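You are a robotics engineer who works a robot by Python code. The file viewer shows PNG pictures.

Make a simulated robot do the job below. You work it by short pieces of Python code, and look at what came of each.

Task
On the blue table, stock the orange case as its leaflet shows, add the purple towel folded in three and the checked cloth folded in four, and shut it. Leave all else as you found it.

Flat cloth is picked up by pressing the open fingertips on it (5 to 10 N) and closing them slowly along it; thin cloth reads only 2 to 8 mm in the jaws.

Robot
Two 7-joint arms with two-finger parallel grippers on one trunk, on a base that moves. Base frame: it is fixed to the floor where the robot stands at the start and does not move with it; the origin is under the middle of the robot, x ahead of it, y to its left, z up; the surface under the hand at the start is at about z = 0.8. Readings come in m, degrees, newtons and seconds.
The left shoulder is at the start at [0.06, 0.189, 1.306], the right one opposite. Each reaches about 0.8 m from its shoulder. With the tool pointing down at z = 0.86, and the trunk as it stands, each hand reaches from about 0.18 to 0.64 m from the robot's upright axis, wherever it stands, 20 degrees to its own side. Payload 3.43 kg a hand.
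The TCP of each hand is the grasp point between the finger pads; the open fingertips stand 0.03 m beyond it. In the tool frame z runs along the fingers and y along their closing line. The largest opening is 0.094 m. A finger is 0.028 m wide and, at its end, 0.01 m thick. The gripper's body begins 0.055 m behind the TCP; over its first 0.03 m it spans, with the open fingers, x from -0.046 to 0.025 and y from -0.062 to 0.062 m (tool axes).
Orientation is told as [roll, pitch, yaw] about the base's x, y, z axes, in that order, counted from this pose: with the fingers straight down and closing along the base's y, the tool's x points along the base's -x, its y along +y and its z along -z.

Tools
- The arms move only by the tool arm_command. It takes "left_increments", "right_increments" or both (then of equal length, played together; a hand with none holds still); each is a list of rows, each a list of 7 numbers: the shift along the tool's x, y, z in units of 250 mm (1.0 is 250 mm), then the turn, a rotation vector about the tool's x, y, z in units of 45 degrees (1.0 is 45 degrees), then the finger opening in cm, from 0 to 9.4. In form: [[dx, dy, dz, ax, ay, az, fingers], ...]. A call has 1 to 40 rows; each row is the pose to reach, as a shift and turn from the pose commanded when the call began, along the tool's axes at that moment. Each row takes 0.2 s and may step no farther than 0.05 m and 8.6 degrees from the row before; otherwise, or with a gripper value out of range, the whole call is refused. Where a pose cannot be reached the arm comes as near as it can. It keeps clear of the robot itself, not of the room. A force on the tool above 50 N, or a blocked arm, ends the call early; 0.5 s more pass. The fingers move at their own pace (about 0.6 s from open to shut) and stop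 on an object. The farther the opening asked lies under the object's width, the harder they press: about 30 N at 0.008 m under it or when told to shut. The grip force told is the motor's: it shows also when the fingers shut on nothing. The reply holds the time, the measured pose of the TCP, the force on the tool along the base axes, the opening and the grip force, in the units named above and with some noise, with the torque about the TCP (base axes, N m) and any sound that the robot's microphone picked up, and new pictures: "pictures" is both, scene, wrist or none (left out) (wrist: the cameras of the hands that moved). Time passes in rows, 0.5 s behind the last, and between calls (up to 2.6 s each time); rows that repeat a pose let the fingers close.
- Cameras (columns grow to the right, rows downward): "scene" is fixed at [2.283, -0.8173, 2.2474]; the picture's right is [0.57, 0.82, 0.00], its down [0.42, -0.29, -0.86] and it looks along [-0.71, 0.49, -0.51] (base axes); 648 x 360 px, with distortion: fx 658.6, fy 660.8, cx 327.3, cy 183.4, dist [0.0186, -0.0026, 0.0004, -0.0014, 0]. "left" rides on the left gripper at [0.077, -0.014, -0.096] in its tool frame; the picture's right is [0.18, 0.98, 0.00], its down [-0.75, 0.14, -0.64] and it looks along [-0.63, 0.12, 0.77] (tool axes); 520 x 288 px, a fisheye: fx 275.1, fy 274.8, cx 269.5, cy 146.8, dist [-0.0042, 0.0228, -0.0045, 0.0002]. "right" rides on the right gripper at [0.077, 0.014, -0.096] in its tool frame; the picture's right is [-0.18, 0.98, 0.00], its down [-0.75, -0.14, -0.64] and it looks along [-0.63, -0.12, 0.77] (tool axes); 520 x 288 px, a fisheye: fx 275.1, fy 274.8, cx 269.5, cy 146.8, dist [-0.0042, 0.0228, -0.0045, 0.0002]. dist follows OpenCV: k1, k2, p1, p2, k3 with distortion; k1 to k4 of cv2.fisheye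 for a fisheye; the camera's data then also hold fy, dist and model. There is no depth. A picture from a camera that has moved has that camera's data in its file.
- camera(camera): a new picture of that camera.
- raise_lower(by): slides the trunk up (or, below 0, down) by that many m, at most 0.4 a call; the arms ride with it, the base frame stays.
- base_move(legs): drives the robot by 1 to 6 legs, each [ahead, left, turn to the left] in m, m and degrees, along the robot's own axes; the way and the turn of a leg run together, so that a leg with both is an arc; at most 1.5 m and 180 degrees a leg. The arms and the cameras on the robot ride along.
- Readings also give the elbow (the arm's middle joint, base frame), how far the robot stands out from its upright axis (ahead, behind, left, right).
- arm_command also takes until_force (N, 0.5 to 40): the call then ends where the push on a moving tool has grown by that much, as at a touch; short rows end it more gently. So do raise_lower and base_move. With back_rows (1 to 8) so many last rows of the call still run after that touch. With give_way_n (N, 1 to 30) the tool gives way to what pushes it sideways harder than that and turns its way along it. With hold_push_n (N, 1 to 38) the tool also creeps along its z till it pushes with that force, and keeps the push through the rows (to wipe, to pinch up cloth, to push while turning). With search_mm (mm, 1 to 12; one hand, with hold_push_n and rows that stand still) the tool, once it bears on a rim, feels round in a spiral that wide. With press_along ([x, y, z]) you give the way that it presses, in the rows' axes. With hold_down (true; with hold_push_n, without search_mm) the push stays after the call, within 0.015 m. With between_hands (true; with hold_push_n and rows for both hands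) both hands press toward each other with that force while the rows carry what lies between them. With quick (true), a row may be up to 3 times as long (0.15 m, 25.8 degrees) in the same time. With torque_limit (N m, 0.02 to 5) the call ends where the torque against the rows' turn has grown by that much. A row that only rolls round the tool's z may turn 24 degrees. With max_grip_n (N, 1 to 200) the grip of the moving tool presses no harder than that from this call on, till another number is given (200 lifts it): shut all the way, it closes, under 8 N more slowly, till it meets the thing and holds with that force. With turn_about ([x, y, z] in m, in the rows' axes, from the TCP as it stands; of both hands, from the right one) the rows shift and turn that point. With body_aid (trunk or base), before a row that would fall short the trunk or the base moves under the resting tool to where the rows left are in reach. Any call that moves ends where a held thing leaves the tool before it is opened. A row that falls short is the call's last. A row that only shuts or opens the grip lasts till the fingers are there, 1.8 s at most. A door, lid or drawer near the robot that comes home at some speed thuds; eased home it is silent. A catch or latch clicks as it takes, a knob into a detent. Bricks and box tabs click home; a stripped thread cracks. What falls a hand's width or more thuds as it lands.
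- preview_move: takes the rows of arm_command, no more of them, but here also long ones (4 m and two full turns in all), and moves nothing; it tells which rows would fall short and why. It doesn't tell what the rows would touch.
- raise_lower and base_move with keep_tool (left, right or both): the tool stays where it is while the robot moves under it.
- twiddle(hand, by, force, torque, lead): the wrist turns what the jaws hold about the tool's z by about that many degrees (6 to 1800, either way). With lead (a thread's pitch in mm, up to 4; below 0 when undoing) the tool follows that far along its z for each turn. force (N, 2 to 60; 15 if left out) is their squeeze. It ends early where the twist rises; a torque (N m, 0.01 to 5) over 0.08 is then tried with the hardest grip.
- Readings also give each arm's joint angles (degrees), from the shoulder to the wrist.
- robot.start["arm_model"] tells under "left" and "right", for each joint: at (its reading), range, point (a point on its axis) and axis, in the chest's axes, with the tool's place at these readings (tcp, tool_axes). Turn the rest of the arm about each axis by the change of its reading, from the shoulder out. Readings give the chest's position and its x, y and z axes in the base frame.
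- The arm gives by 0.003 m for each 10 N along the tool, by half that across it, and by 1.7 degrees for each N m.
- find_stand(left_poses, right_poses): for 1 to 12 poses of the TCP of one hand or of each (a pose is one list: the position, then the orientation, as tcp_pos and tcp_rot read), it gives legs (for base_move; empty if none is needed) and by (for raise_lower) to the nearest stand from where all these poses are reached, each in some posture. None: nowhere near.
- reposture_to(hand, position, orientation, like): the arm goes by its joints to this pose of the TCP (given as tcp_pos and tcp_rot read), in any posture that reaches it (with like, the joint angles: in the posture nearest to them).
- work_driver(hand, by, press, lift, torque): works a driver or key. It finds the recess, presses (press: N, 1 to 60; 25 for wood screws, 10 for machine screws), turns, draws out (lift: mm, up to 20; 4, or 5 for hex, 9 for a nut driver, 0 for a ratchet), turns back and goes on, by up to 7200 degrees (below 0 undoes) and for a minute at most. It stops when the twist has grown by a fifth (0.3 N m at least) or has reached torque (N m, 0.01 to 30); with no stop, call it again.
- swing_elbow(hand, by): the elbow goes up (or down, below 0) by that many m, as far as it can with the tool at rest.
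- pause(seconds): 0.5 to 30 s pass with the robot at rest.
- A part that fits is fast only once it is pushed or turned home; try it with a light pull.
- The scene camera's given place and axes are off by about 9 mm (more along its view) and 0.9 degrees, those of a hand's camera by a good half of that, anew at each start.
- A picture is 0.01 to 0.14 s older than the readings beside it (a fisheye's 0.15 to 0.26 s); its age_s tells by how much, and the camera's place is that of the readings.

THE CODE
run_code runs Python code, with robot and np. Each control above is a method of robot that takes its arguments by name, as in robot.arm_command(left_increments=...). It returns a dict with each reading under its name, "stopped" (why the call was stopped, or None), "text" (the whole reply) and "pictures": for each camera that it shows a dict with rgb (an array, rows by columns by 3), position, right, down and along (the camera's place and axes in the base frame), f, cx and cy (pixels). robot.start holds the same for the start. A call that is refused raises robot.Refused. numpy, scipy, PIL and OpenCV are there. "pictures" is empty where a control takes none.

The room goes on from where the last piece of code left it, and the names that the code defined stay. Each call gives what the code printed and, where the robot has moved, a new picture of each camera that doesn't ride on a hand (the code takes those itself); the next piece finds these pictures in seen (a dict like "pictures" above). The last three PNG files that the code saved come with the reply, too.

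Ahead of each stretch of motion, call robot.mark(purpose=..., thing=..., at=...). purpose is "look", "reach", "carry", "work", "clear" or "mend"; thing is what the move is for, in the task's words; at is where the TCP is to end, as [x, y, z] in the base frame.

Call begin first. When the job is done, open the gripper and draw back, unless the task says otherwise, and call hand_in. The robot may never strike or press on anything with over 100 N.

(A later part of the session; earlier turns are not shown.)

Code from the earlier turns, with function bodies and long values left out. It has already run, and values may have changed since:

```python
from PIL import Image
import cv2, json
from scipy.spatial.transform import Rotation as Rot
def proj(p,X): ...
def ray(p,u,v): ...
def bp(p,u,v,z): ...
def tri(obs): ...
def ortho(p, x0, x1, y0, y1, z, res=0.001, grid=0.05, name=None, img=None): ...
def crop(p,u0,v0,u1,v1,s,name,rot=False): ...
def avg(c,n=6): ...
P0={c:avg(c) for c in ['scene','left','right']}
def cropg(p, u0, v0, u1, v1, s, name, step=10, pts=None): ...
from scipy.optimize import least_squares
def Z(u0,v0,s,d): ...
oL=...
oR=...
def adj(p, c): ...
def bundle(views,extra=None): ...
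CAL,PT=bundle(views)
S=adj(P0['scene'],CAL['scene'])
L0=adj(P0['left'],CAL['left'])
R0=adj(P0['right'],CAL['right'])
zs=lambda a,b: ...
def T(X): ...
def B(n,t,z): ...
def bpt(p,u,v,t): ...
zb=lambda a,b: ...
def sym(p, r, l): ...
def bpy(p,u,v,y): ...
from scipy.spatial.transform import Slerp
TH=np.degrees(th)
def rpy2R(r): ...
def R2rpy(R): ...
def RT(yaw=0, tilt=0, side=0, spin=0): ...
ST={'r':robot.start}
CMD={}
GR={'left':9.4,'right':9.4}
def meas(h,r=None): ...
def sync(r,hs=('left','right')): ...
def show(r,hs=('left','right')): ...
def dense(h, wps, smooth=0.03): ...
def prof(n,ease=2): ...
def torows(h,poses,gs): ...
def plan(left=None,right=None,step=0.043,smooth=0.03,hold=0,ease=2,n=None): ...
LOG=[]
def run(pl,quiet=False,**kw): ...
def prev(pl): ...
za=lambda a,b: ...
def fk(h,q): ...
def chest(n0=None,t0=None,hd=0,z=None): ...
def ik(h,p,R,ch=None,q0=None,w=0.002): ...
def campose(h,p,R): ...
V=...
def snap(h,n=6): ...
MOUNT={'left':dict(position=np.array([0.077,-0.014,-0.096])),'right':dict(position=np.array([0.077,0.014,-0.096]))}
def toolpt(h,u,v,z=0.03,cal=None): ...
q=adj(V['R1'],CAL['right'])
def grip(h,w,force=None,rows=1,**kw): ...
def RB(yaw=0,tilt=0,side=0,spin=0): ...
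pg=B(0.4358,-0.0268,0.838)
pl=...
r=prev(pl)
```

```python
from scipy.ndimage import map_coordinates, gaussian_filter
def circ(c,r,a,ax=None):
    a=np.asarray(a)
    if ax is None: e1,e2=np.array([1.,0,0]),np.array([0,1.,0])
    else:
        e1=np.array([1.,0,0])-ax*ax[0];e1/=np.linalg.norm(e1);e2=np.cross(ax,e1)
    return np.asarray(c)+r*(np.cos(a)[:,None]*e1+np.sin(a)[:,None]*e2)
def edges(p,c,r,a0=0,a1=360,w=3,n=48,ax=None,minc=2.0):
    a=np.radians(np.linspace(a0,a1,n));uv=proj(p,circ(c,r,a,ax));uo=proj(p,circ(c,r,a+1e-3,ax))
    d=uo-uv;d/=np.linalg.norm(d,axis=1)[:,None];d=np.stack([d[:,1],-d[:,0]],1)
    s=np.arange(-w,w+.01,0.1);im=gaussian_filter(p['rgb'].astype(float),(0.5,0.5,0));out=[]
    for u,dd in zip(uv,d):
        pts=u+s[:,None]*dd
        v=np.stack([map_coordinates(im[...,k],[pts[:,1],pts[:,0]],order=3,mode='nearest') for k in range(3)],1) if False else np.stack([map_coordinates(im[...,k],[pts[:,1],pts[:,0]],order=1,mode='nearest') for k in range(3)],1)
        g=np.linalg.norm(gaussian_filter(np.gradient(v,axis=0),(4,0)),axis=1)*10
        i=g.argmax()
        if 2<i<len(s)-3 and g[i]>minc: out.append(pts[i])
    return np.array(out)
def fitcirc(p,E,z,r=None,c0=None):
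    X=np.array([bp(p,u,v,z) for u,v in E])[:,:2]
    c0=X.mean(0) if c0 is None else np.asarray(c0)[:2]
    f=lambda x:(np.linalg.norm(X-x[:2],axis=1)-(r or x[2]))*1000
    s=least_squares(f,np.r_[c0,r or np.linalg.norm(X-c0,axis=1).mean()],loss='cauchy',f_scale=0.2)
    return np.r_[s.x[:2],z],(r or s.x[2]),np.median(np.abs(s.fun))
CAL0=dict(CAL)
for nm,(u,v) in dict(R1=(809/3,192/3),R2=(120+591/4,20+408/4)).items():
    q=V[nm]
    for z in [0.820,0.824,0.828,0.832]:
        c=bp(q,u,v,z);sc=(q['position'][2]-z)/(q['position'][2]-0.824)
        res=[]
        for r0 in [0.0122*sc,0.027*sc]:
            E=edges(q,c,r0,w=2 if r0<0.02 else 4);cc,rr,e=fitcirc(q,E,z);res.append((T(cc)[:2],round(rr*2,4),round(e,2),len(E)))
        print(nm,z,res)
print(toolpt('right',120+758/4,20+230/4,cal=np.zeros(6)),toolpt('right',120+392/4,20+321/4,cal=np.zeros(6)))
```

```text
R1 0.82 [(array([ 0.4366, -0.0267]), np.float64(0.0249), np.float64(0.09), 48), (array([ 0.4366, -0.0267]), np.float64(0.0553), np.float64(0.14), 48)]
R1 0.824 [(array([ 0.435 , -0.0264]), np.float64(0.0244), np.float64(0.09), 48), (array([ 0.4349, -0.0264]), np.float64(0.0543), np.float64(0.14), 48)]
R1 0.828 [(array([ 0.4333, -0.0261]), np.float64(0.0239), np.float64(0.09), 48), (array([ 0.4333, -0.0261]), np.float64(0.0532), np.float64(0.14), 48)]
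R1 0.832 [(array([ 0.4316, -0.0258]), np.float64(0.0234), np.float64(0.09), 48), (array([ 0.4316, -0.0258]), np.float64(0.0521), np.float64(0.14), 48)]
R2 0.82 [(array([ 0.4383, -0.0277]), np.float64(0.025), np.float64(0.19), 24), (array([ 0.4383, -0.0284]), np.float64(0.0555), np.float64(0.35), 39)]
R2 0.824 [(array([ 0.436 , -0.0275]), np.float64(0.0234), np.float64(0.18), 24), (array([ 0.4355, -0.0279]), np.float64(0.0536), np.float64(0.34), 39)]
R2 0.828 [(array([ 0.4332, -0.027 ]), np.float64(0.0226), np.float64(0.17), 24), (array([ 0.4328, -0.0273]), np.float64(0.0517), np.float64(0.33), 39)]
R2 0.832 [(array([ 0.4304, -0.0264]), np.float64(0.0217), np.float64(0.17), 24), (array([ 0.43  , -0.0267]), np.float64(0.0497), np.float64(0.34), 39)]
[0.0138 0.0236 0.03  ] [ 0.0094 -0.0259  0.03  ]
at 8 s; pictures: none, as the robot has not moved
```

```python
def drive(n,t,hd=0,**kw):
    x,y,h=ST['r']['robot x, y, heading'];d=B(n,t,0)[:2]-[x,y];turn=TH+hd-h
    a=np.radians(h+turn/2);k=np.sinc(np.radians(turn/2)/np.pi)
    leg=[float((np.cos(a)*d[0]+np.sin(a)*d[1])/k),float((-np.sin(a)*d[0]+np.cos(a)*d[1])/k),float(turn)]
    print('leg',leg);r=robot.base_move(legs=[leg],**kw);sync(r);LOG.append(r);show(r);print('base T',T(r['robot x, y, heading'][:2]+[0]),r['stands out']);return r
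def trunk(by,**kw):
    r=robot.raise_lower(by=by,**kw);sync(r);LOG.append(r);show(r);return r
robot.mark(purpose='carry',thing='blue tape',at=list(B(0.78,-0.28,1.04)))
pl=plan(right=[(B(0.43,-0.027,0.95),RT(0,0)),(np.array([0.417,-0.272,1.14]),RB(0,0))],left=[(np.array([0.49,0.25,1.08]),RB(0,10),8.0)],smooth=0.05)
r=prev(pl)
assert 'every row' in r['text']
run(pl)
trunk(-0.10)
drive(0.36,-0.01)
V['L3']=snap('left');V['R3']=snap('right');V['S3']=snap('scene')
cropg(V['L3'],0,0,520,288,3,'a.png');cropg(V['R3'],0,0,520,288,3,'b.png');
```

```text
14 rows: every row is in reach
t 11.9 stopped None base [-0.0034, -0.0022, 0.1] chest z 1.306
  left T [0.5293 0.1456 1.0813] rot [0.1, -10.0, 0.1] F [0.1, -0.2, -0.1] M [0.02, 0.02, 0.01] w 0.079 gf 0.0 q [8.8, 31.6, 23.6, 95.6, 4.3, 19.2, -12.6]
  right T [ 0.3523 -0.3504  1.1403] rot [-0.1, 0.0, 0.0] F [0.4, -0.2, -0.7] M [0.03, 0.05, 0.0] w 0.0478 gf 20.2 q [13.2, 21.6, 18.2, 107.2, -0.2, 32.9, -13.0]
   ["left joints allow a turn about the tool's z of: [160.0, -180.0]", "right joints allow a turn about the tool's z of: [180.0, -160.0]"]
t 14.0 stopped None base [-0.0034, -0.0022, 0.1] chest z 1.209
  left T [0.5288 0.1458 0.9816] rot [0.1, -10.0, 0.1] F [0.2, 0.0, -0.2] M [-0.01, 0.02, 0.0] w 0.079 gf 0.0 q [8.8, 32.1, 23.4, 95.7, 4.4, 18.8, -12.7]
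  right T [ 0.3521 -0.3503  1.0412] rot [-0.1, -0.1, 0.1] F [0.1, -0.1, -0.4] M [0.01, 0.01, 0.0] w 0.0478 gf 20.2 q [13.2, 21.5, 18.6, 107.0, -0.2, 32.6, -13.1]
leg [0.3634020970504337, 0.028143822359474907, 11.543901650768278]
t 17.0 stopped None base [0.3623, 0.0654, 11.7] chest z 1.2089
  left T [0.8556 0.242  0.9802] rot [0.1, -9.9, 11.8] F [0.0, -0.1, 0.0] M [0.01, 0.0, -0.01] w 0.079 gf 0.1 q [8.8, 32.3, 23.4, 95.6, 4.4, 18.7, -12.7]
  right T [ 0.7835 -0.2795  1.0402] rot [-0.1, 0.1, 11.8] F [-0.4, -0.1, -0.8] M [0.01, -0.05, 0.0] w 0.0478 gf 20.8 q [13.2, 21.7, 18.6, 106.9, -0.2, 32.6, -13.0]
base T [ 0.368  -0.0091  0.    ] [0.52, 0.25, 0.3, 0.32]
at 17 s; pictures: scene, a.png, b.png
```

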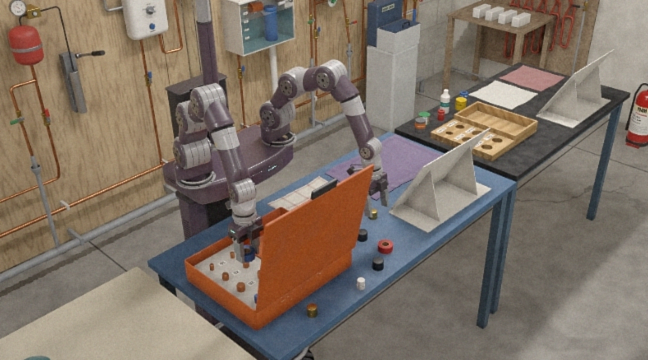

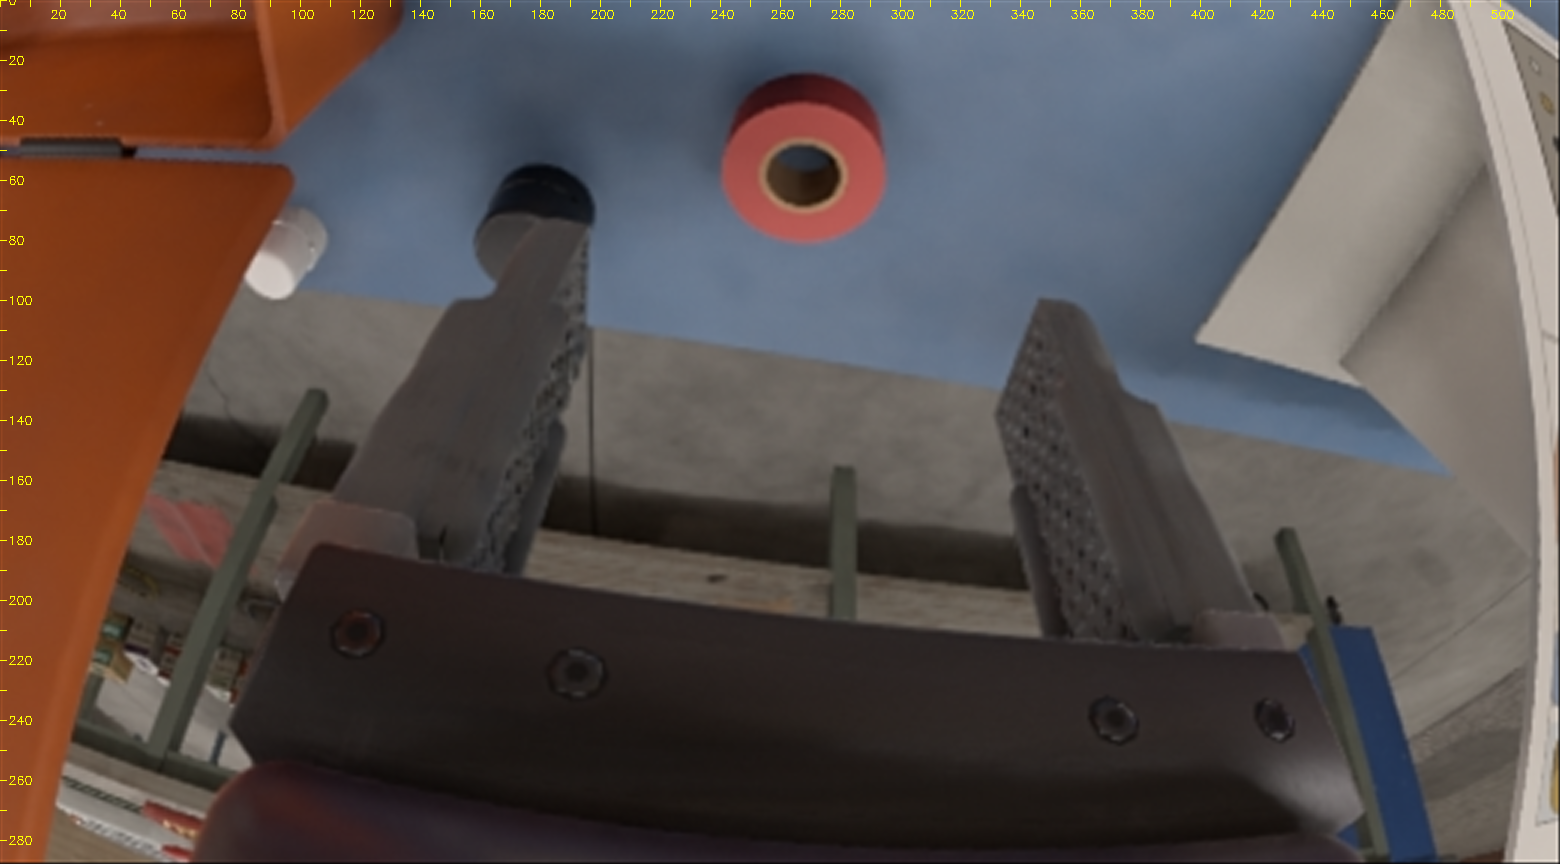

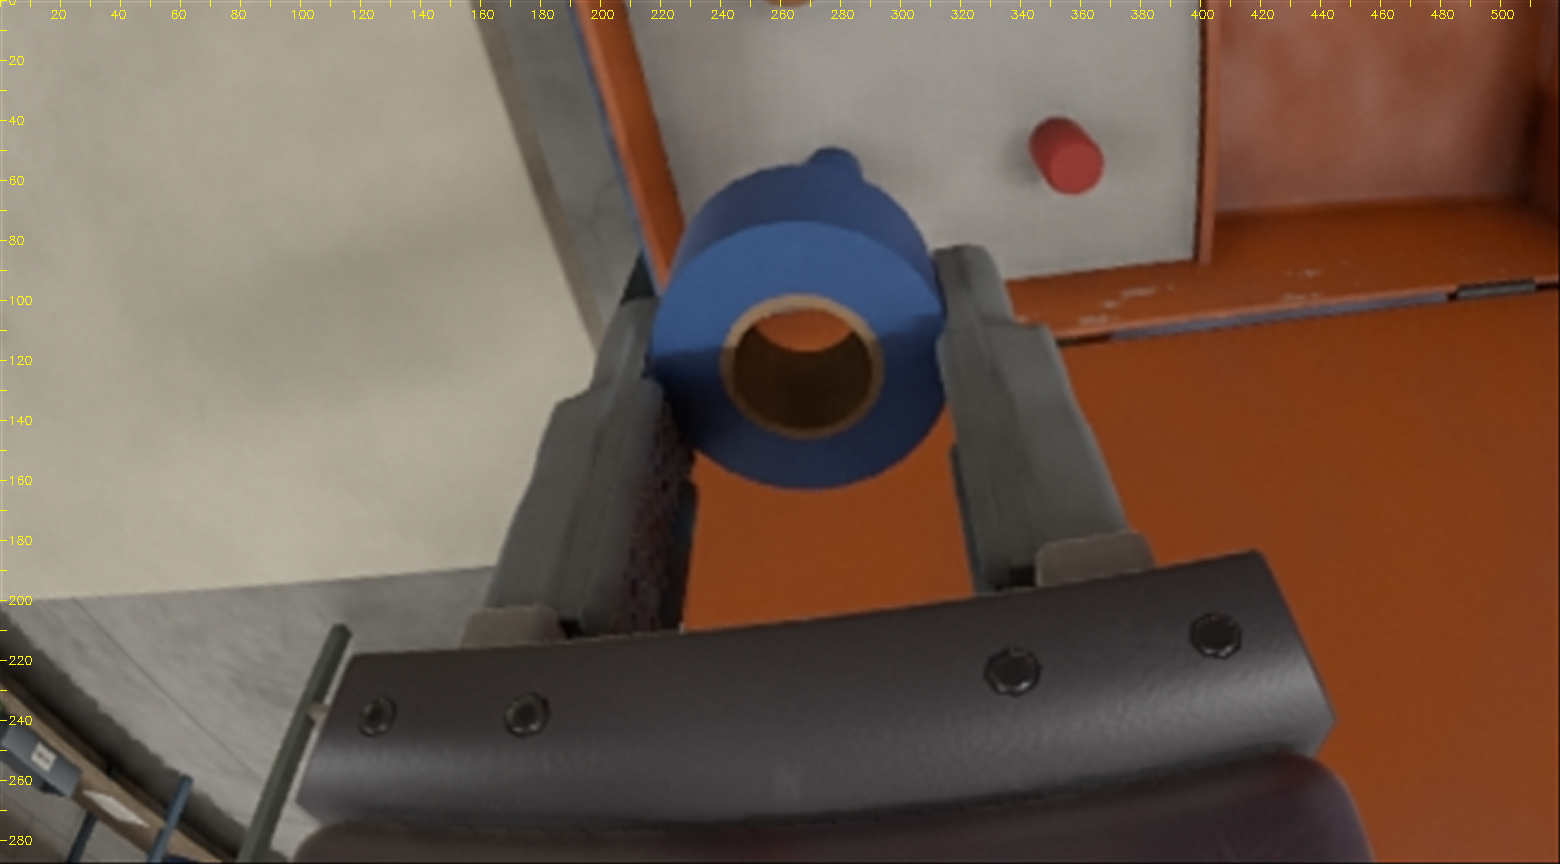

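```python
AA=np.linspace(0,2*np.pi,72,endpoint=False)
def hull(p,cT,z0,z1,r,ax=None):
    c=B(cT[0],cT[1],z0)
    c1=c+np.array([0,0,z1-z0]) if ax is None else c+ax*(z1-z0)
    uv=np.r_[proj(p,circ(c,r,AA,ax)),proj(p,circ(c1,r,AA,ax))]
    i=cv2.convexHull(uv.astype(np.float32),returnPoints=False)[:,0]
    return uv[i]
def sdist(H,E):
    a=H;b=np.roll(H,-1,0);d=b-a;l2=(d*d).sum(1)+1e-12
    w=E[:,None]-a[None];s=np.clip((w*d).sum(2)/l2,0,1);v=w-s[...,None]*d
    dd=np.linalg.norm(v,axis=2);j=dd.argmin(1);k=np.arange(len(E))
    sg=np.sign(d[j,0]*w[k,j,1]-d[j,1]*w[k,j,0])
    return dd[k,j]*sg
def hedges(p,H,w=2.5,minc=3,mask=None,n=70):
    Hc=np.r_[H,H[:1]];s=np.r_[0,np.cumsum(np.linalg.norm(np.diff(Hc,axis=0),axis=1))]
    f=lambda x:np.stack([np.interp(x%s[-1],s,Hc[:,k]) for k in range(2)],1)
    x=np.linspace(0,s[-1],n,endpoint=False);uv=f(x);d=f(x+1)-f(x-1);d/=np.linalg.norm(d,axis=1)[:,None];d=np.stack([d[:,1],-d[:,0]],1)
    ss=np.arange(-w,w+.01,0.1);im=gaussian_filter(p['rgb'].astype(float),(0.5,0.5,0));out=[]
    for u,dd in zip(uv,d):
        if not(2<u[0]<im.shape[1]-3 and 2<u[1]<im.shape[0]-3):continue
        if mask and not mask(*u):continue
        pts=u+ss[:,None]*dd
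        v=np.stack([map_coordinates(im[...,k],[pts[:,1],pts[:,0]],order=1,mode='nearest') for k in range(3)],1)
        g=np.linalg.norm(gaussian_filter(np.gradient(v,axis=0),(4,0)),axis=1)*10
        i=g.argmax()
        if 2<i<len(ss)-3 and g[i]>minc: out.append(pts[i])
    return np.array(out).reshape(-1,2)
def fitcyl(ps,x0,free='ntzr',masks=None,ws=(4,2.5,1.5),name=None,lab=''):
    # x = n,t,z0,z1,r ; free letters: n,t,b(z0),z(z1),r, h (both z together)
    x=np.array(x0,float);masks=masks or [None]*len(ps)
    dirs={'n':[1,0,0,0,0],'t':[0,1,0,0,0],'b':[0,0,1,0,0],'z':[0,0,0,1,0],'r':[0,0,0,0,1],'h':[0,0,1,1,0]}
    M=np.array([dirs[c] for c in free],float)
    for w in ws:
        Es=[hedges(p,hull(p,x[:2],*x[2:]),w,mask=m) for p,m in zip(ps,masks)]
        def f(d):
            y=x+d@M*1e-3;return np.r_[np.concatenate([sdist(hull(p,y[:2],*y[2:]),E) for p,E in zip(ps,Es) if len(E)]),d*0.03]
        s=least_squares(f,np.zeros(len(M)),loss='cauchy',f_scale=0.3,diff_step=None,x_scale=1.0,jac='3-point');x=x+s.x@M*1e-3
    print(lab,x,'dia %.4f'%(2*x[4]),'med %.2f'%np.median(np.abs(s.fun[:-len(M)])),[len(E) for E in Es])
    tiles=[]
    for p,E in zip(ps,Es):
        H=hull(p,x[:2],*x[2:]);c=(H.min(0)+H.max(0))/2;R_=max(np.ptp(H,axis=0).max()*0.75,12);sc=200/R_
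        A=np.array([[sc,0,200-c[0]*sc],[0,sc,200-c[1]*sc]]);im=cv2.warpAffine(p['rgb'],A,(400,400),flags=cv2.INTER_CUBIC)
        cv2.polylines(im,[np.round(((H-c)*sc+200)*16).astype(np.int32)],True,(0,255,0),1,cv2.LINE_AA,4)
        for e in E: cv2.circle(im,tuple(int(a) for a in np.round((e-c)*sc+200)),1,(255,255,0),-1)
        tiles.append(im)
    TILES.extend(tiles);return x
TILES=[]
def flush(name='a.png',cols=4):
    global TILES
    t=TILES+[np.zeros((400,400,3),np.uint8)]*((-len(TILES))%cols if len(TILES)>cols else 0)
    Image.fromarray(np.vstack([np.hstack(t[i:i+cols]) for i in range(0,len(t),cols)])).save(name);TILES=[]
r3=adj(V['R3'],CAL['right']);l3=adj(V['L3'],CAL['left'])
print(T(bp(r3,1074/3,165/3,0.87)),T(bp(R0,180+620/4,726/4,0.87)),T(bp(R0,180+502/4,758/4,0.87)))
X=tri([(r3,1074/3,165/3),(R0,180+620/4,726/4)]);print(T(X[0]),X[1])
c=T(X[0])
rp=fitcyl([r3,R0],[c[0],c[1],0.845,c[2],0.01],'ntbzr',lab='red peg')
fitcyl([r3],rp,'nt',lab='red peg r3');fitcyl([R0],rp,'nt',lab='red peg R0')
c=T(bp(R0,180+502/4,758/4,rp[3]));fitcyl([R0],[c[0],c[1],*rp[2:]],'nt',lab='blue peg R0')
c=T(bp(l3,804/3,174/3,0.825));rt=fitcyl([l3,L0],[c[0],c[1],0.802,0.825,0.027],'ntbzr',lab='red tape')
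fitcyl([l3],[c[0],c[1],0.802,0.825,0.027],'nthr',lab='red tape l3')
flush()
```

```text
[ 0.8217 -0.1933  0.87  ] [ 0.8219 -0.19    0.87  ] [ 0.8201 -0.2773  0.87  ]
[ 0.8237 -0.1913  0.8674] [array([1.2, 0.6]), array([-0.5, -0.1])]
red peg [ 0.8224 -0.1933  0.8473  0.8692  0.0112] dia 0.0223 med 0.19 [70, 41]
red peg r3 [ 0.8224 -0.1933  0.8473  0.8692  0.0112] dia 0.0223 med 0.10 [70]
red peg R0 [ 0.8249 -0.1903  0.8473  0.8692  0.0112] dia 0.0223 med 0.19 [70]
blue peg R0 [ 0.8248 -0.2777  0.8473  0.8692  0.0112] dia 0.0223 med 0.11 [70]
red tape [0.8969 0.2449 0.8181 0.8419 0.025 ] dia 0.0500 med 0.16 [68, 48]
red tape l3 [0.8946 0.2446 0.8226 0.8456 0.0246] dia 0.0492 med 0.10 [68]
at 17 s; pictures: a.png
```

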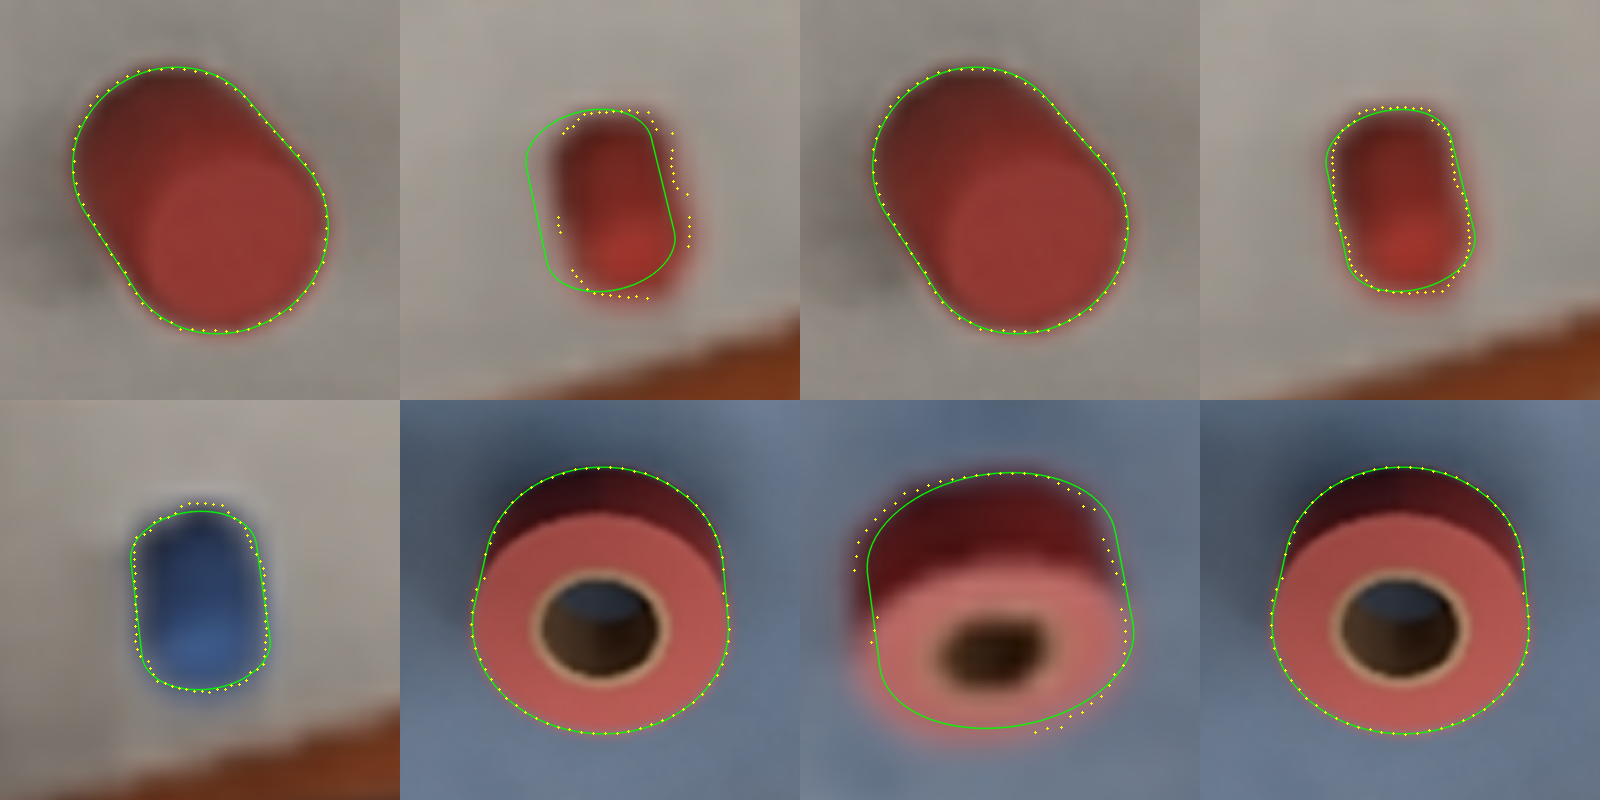

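```python
rt=fitcyl([l3],[0.905,0.245,0.802,0.826,0.027],'ntzr',lab='red tape');TILES=[]
robot.mark(purpose='carry',thing='blue tape',at=list(B(0.822,-0.2805,1.03)))
pl=plan(right=[(B(0.822,-0.2805,1.03),RT(0,0))],left=[(B(rt[0]-0.003,rt[1],0.915),RT(0,0),7.5)],step=0.035)
r=prev(pl);assert 'every row' in r['text']
run(pl)
V['L4']=snap('left');V['R4']=snap('right')
cropg(V['L4'],0,0,520,288,3,'b.png');cropg(V['R4'],180,0,420,180,5,'c.png');
r4=adj(V['R4'],CAL['right']);l4=adj(V['L4'],CAL['left'])
rp=fitcyl([r3,r4],rp,'ntbzr',lab='red peg')
bpg=fitcyl([r4],[0.8224,-0.2805,*rp[2:]],'nt',lab='blue peg',masks=[lambda u,v:v<50])
rt=fitcyl([l3,l4],rt,'ntbzr',lab='red tape',ws=(6,4,2))
flush()
```

```text
red tape [0.9058 0.2461 0.802  0.827  0.0267] dia 0.0535 med 0.10 [68]
4 rows: every row is in reach
t 18.2 stopped None base [0.3623, 0.0654, 11.7] chest z 1.2089
  left T [0.9021 0.2456 0.9157] rot [0.1, 0.2, 11.8] F [0.1, -0.2, -0.2] M [0.01, 0.01, 0.0] w 0.0759 gf 0.0 q [7.7, 54.7, 16.2, 73.0, -0.2, 36.1, -7.4]
  right T [ 0.821  -0.2814  1.0306] rot [-0.1, 0.0, 11.8] F [0.1, 0.4, -0.2] M [-0.05, 0.01, 0.0] w 0.0478 gf 19.9 q [12.2, 28.6, 16.8, 98.6, -0.1, 35.8, -12.1]
   ["left joints allow a turn about the tool's z of: [160.0, -180.0]", "right joints allow a turn about the tool's z of: [180.0, -160.0]"]
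red peg [ 0.8204 -0.195   0.8524  0.8727  0.0111] dia 0.0222 med 0.22 [69, 68]
blue peg [ 0.8202 -0.2802  0.8524  0.8727  0.0111] dia 0.0222 med 0.10 [69]
red tape [0.8982 0.2452 0.8157 0.8386 0.0251] dia 0.0502 med 0.21 [68, 67]
at 18 s; pictures: scene, b.png, c.png, a.png
```

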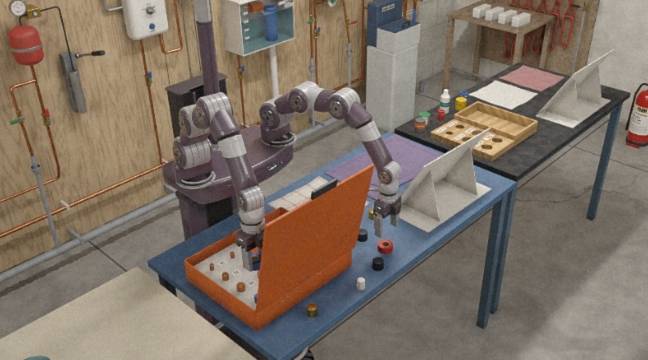

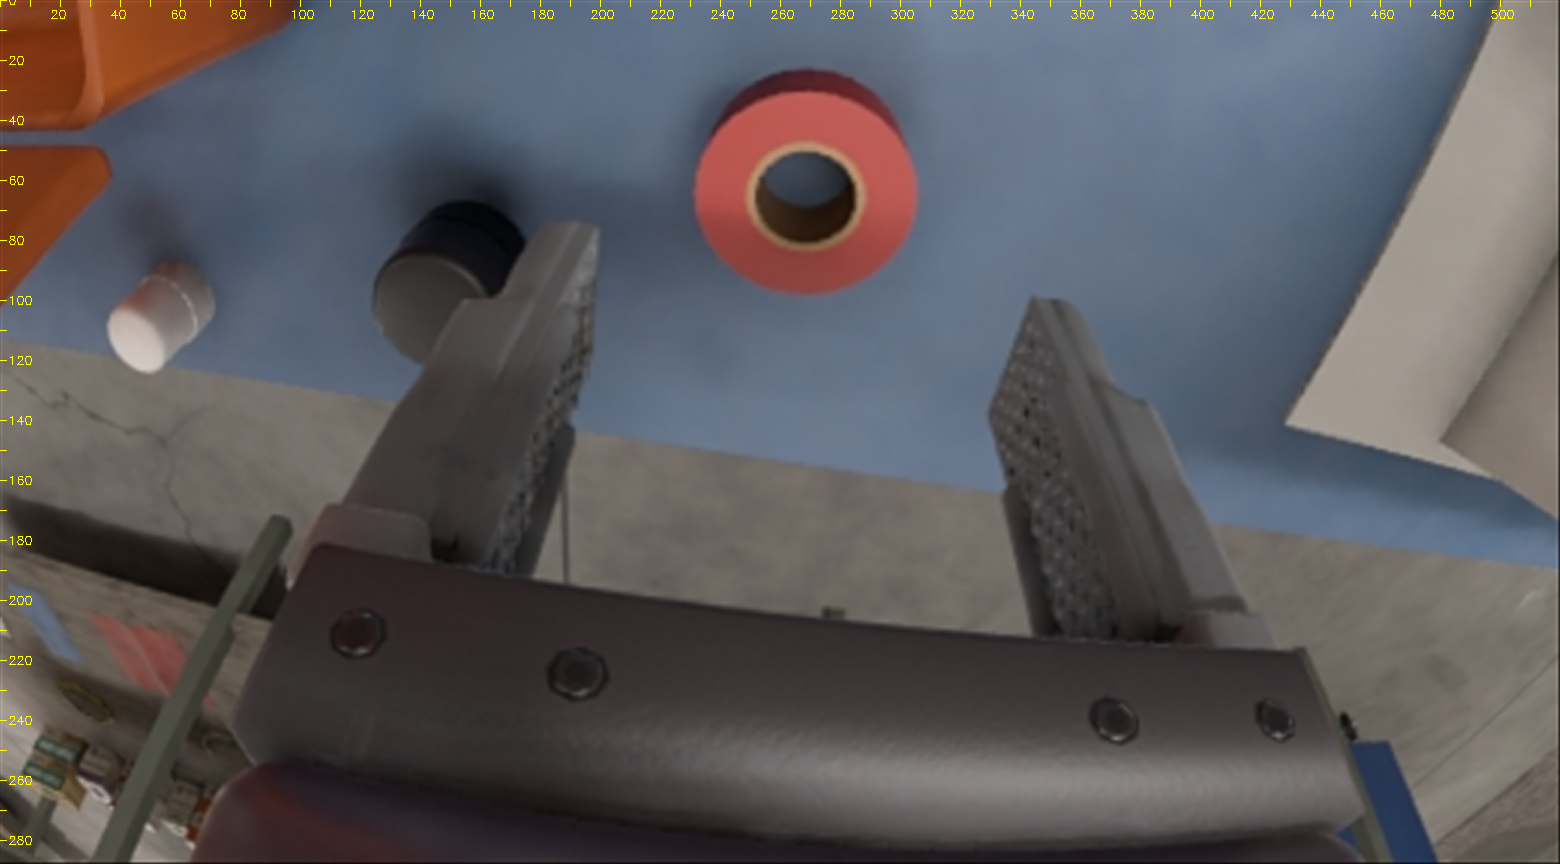

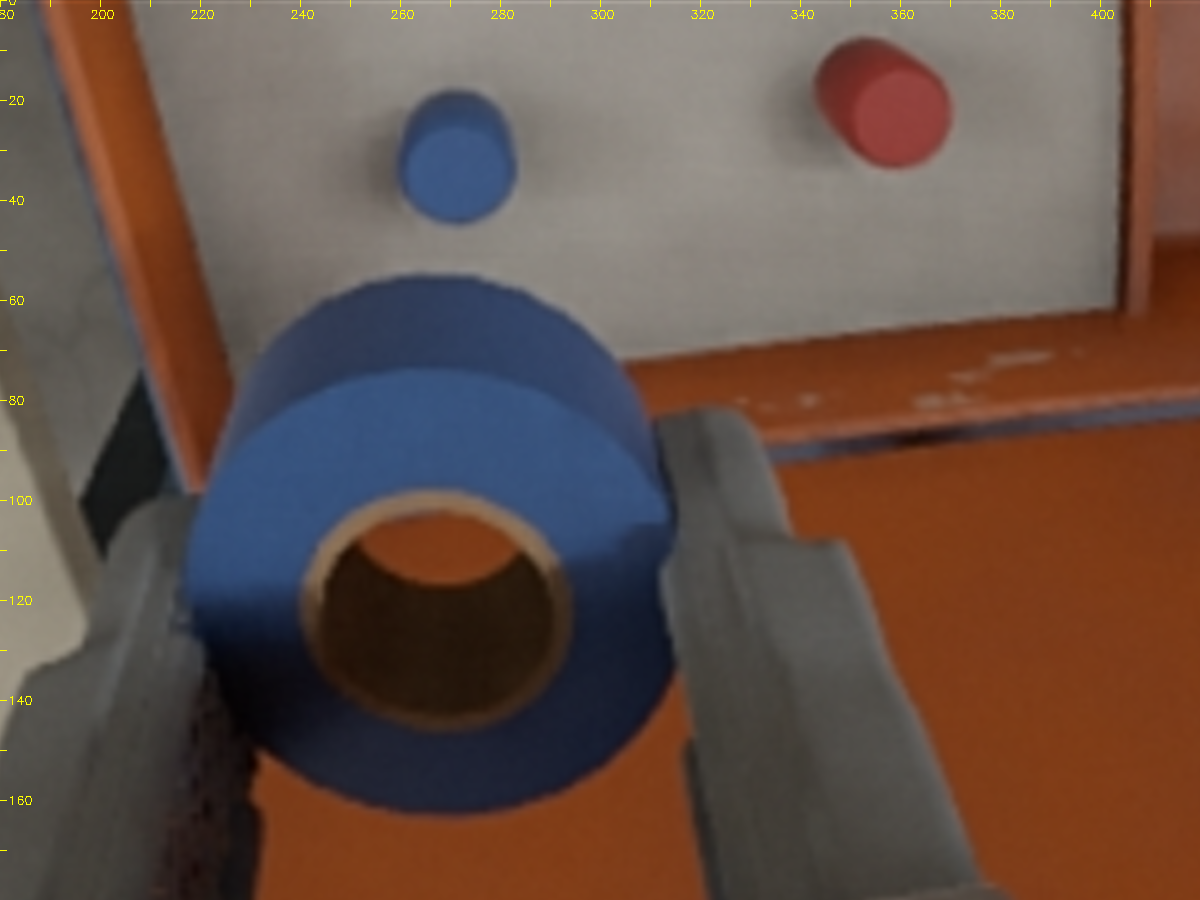

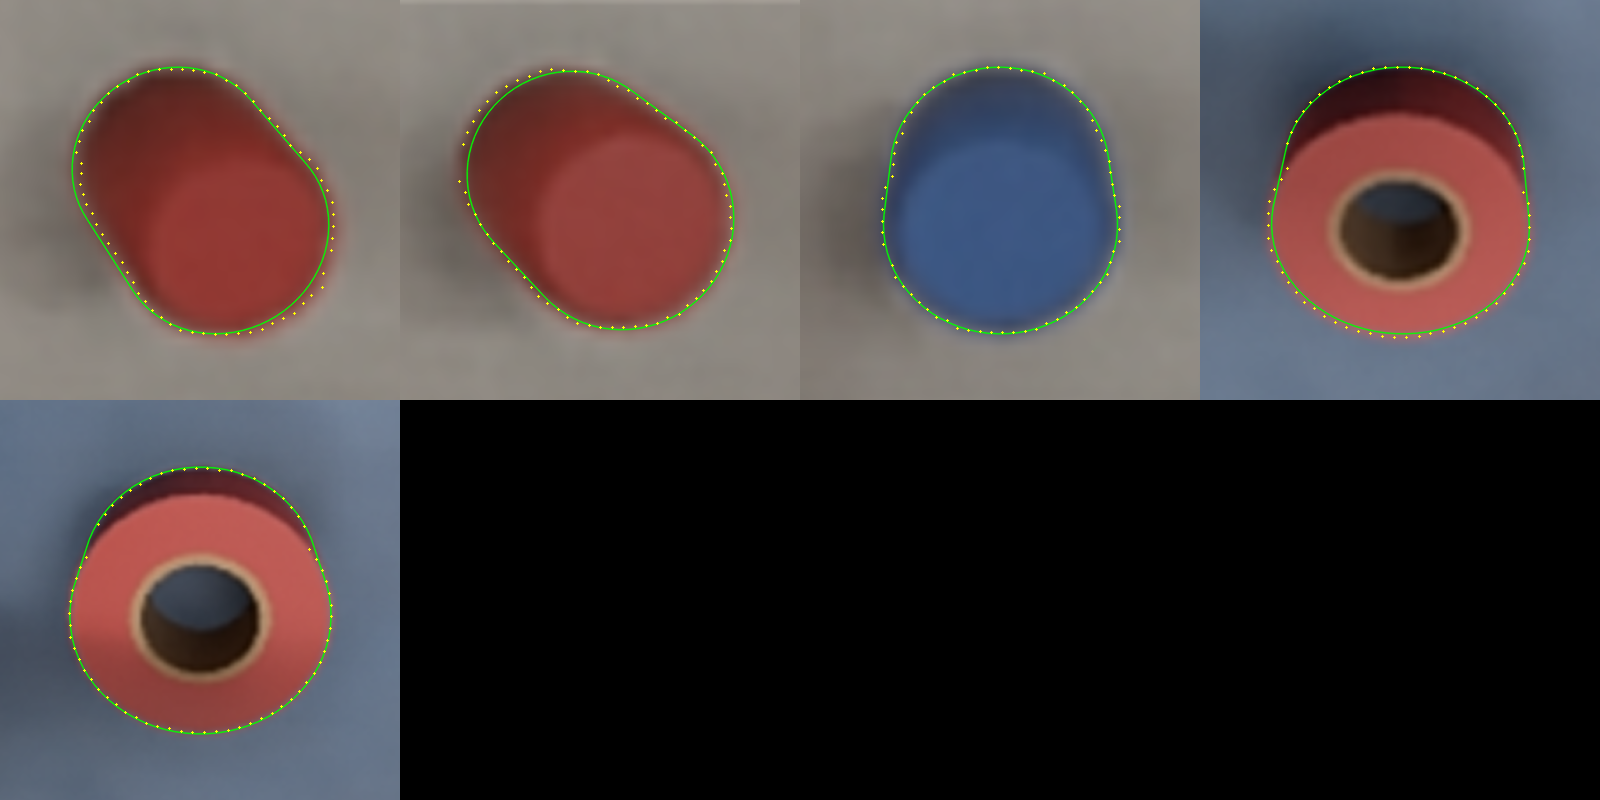

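```python
def tcpof(p):
    h=p['hand'];m=MOUNT[h];Bc=np.stack([p['right'],p['down'],p['along']],1);Bm=np.stack([m['right'],m['down'],m['along']],1)
    R=Rot.from_matrix(Bc@np.linalg.inv(Bm)).as_matrix();return p['position']-R@m['position'],R
pt=T(tcpof(V['R4'])[0]);print('tcp',pt)
for dz in [0.010,0.012,0.014]:
    x=fitcyl([r4],[pt[0]-0.001,pt[1]-0.001,pt[2]-dz-0.023,pt[2]-dz,0.026],'ntbr',masks=[lambda u,v:not(v>78 and v<152)],lab='held');print(x[:2]-pt[:2])
for z0 in [0.802,0.807,0.812]: fitcyl([l4],[0.902,0.245,z0,z0+0.023,0.026],'ntr',lab='red',ws=(6,3,2))
TILES=[]
```

```text
tcp [ 0.8212 -0.2814  1.0306]
held [ 0.8205 -0.2831  0.9898  1.0206  0.0244] dia 0.0488 med 0.21 [33]
[-0.0007 -0.0016]
held [ 0.8218 -0.2833  0.9876  1.0186  0.0249] dia 0.0498 med 0.24 [33]
[ 0.0006 -0.0019]
held [ 0.8233 -0.2836  0.9849  1.0166  0.0254] dia 0.0507 med 0.29 [33]
[ 0.0021 -0.0022]
red [0.9037 0.2463 0.802  0.825  0.0271] dia 0.0541 med 0.10 [68]
red [0.9016 0.2459 0.807  0.83   0.0263] dia 0.0526 med 0.11 [68]
red [0.8996 0.2456 0.812  0.835  0.0255] dia 0.0511 med 0.18 [67]
at 18 s; pictures: none, as the robot has not moved
```

```python
r1=adj(V['R1'],CAL['right']);r2=adj(V['R2'],CAL['right'])
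def blob(p,u,v,r=4,sign=1):
    g=gaussian_filter(p['rgb'].astype(float).mean(2),0.7);g=sign*(g-gaussian_filter(g,4))
    for _ in range(3):
        ui,vi=int(round(u)),int(round(v));w=g[max(vi-r,0):vi+r+1,ui-r:ui+r+1].copy();w=np.clip(w-0.4*w.max(),0,None)
        vv,uu=np.mgrid[max(vi-r,0):vi+r+1,ui-r:ui+r+1];u,v=(w*uu).sum()/w.sum(),(w*vv).sum()/w.sum()
    return u,v
for a in [(613,39),(648,28),(518,104),(525,125),(803,36)]:
    u,v=blob(r1,a[0]/3,a[1]/3,3);X=bp(r1,u,v,0.804);u2,v2=proj(r2,X)[0];u3,v3=blob(r2,u2,v2,4)
    X,e=tri([(r1,u,v),(r2,u3,v3)]);print(np.round([u,v,u2,v2,u3,v3],1),T(X),e)
def fitrings(p,x0,rings,free,ws=(3,2,1.5),lab=''):
    # x: n,t,z0,z1,r_a,r_b,r_c ; rings: (z index, r index, a0,a1) angles from +n
    x=np.array(x0,float);M=np.eye(len(x))[free]
    for w in ws:
        Es=[edges(p,B(x[0],x[1],x[zi]),x[ri],a0+TH,a1+TH,w=w,n=24) for zi,ri,a0,a1 in rings]
        def f(d):
            y=x+d@M*1e-3
            return np.r_[np.concatenate([(np.array([np.linalg.norm(T(bp(p,u,v,y[zi]))[:2]-y[:2]) for u,v in E])-y[ri])*1000 for (zi,ri,_,_),E in zip(rings,Es)]),d*0.01]
        s=least_squares(f,np.zeros(len(M)),loss='cauchy',f_scale=0.15);x=x+s.x@M*1e-3
    print(lab,x,'med',np.median(np.abs(s.fun)).round(3),[len(E) for E in Es]);return x,np.concatenate(Es)
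for dz in [0.010,0.012,0.014]:
    c=T(bp(r4,180+436/5,610/5,pt[2]-dz))
    x,E=fitrings(r4,[c[0],c[1],pt[2]-dz-0.023,pt[2]-dz,0.026,0.0116],[(3,4,-55,55),(3,4,130,230),(2,4,130,230),(3,5,-120,120),(2,5,-40,40)],[0,1,2,4,5],lab=f'{dz}')
    print('   offset',x[:2]-pt[:2],'bottom below tcp',pt[2]-x[2])
cropg(r4,200,40,340,180,7,'a.png',pts=E);
```

```text
[204.8  13.1 167.   38.4 168.8  38. ] [ 0.3887 -0.0729  0.7983] [array([0.1, 0.2]), array([-0.2, -0.3])]
[214.2   8.2 180.8  30.3 182.4  30. ] [ 0.3866 -0.0641  0.7984] [array([0.1, 0.2]), array([-0.2, -0.3])]
[172.7  34.8 123.9  71.9 125.9  70.6] [ 0.4    -0.1067  0.7977] [array([0.1, 0.1]), array([-0.1, -0.2])]
[175.   41.6 128.2  81.6 130.3  80.3] [ 0.4067 -0.1068  0.7977] [array([0.1, 0.1]), array([-0.1, -0.2])]
[268.   12.6 267.3  36.3 267.5  36.4] [ 0.3984 -0.0215  0.8049] [array([0., 0.]), array([-0.1, -0. ])]
0.01 [ 0.819  -0.2823  0.9979  1.0206  0.0258  0.0115] med 0.117 [15, 16, 17, 13, 24]
   offset [-0.0022 -0.0008] bottom below tcp 0.032623863906473094
0.012 [ 0.8204 -0.2826  0.9955  1.0186  0.0263  0.0117] med 0.109 [15, 16, 17, 14, 24]
   offset [-0.0008 -0.0011] bottom below tcp 0.03506551762644039
0.014 [ 0.8218 -0.2828  0.9931  1.0166  0.0268  0.0119] med 0.107 [15, 15, 17, 14, 24]
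   offset [ 0.0006 -0.0014] bottom below tcp 0.03748882742524762
at 18 s; pictures: a.png
```

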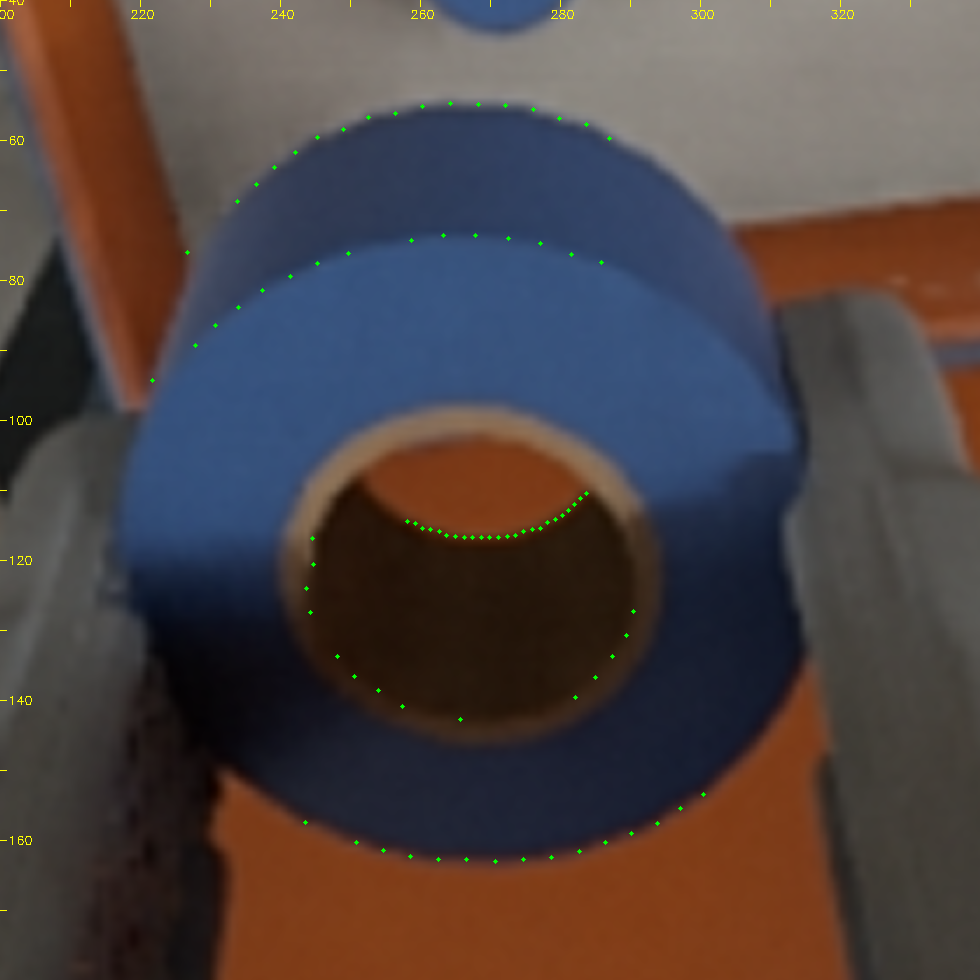

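```python
def lag(h):
    return CMD[h][0]-meas(h)[0]
def line(h,p,n,g=None,R=None):
    p0,R0_=CMD[h];R=R0_ if R is None else R;sl=Slerp([0,1],Rot.from_matrix([R0_,R]))
    return {h:([(p0+(np.asarray(p)-p0)*(i+1)/n,sl((i+1)/n).as_matrix()) for i in range(n)],[GR[h] if g is None else g]*n)}
tb=np.array([0.822,-0.2788])
robot.mark(purpose='carry',thing='blue tape',at=list(B(*tb,0.882)))
e=T(lag('right'));print(e)
pl=plan(right=[(B(tb[0]+e[0],tb[1]+e[1],0.917),RT(0,0))],left=[(B(0.9035,0.2462,0.842),RT(0,0),7.2)],step=0.035)
run(pl)
e=T(lag('right'));print(e)
r=run(line('right',B(tb[0]+e[0],tb[1]+e[1],0.874),9),until_force=5)
V['R5']=snap('right');V['L5']=snap('left');cropg(V['R5'],140,0,420,200,4,'a.png');cropg(V['L5'],140,0,420,200,4,'b.png');
```

```text
[ 0.001   0.0009 -0.0006]
t 20.0 stopped None base [0.3623, 0.0654, 11.7] chest z 1.2089
  left T [0.9034 0.2459 0.8424] rot [0.1, 0.1, 11.8] F [0.2, -0.2, -0.2] M [0.01, 0.01, 0.0] w 0.0731 gf 0.1 q [7.7, 65.9, 16.8, 65.3, -0.2, 32.0, -7.4]
  right T [ 0.8227 -0.2781  0.9175] rot [-0.2, 0.0, 11.7] F [0.0, -0.1, -0.5] M [0.01, -0.01, 0.0] w 0.0478 gf 20.6 q [11.6, 42.6, 22.8, 92.2, -0.4, 22.2, -11.2]
   ["left joints allow a turn about the tool's z of: [160.0, -180.0]", "right joints allow a turn about the tool's z of: [180.0, -160.0]"]
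[ 0.0003  0.0002 -0.0005]
t 21.2 stopped stopped in row 4 (right hand): the force on the tool changed by as much as was asked; the commanded pose now lies on the row's line, as far along as the tool got base [0.3623, 0.0654, 11.7] chest z 1.2088
  right T [ 0.8228 -0.2785  0.909 ] rot [-0.2, 0.0, 11.7] F [0.5, 0.1, -0.2] M [-0.01, 0.04, 0.0] w 0.0478 gf 20.4 q [11.7, 43.8, 23.1, 91.4, -0.4, 21.5, -11.3]
   ["right joints allow a turn about the tool's z of: [180.0, -160.0]", "stopped in row 4 (right hand): the force on the tool changed by as much as was asked; the commanded pose now lies on the row's line, as far along as the tool got"]
at 21 s; pictures: scene, a.png, b.png
```

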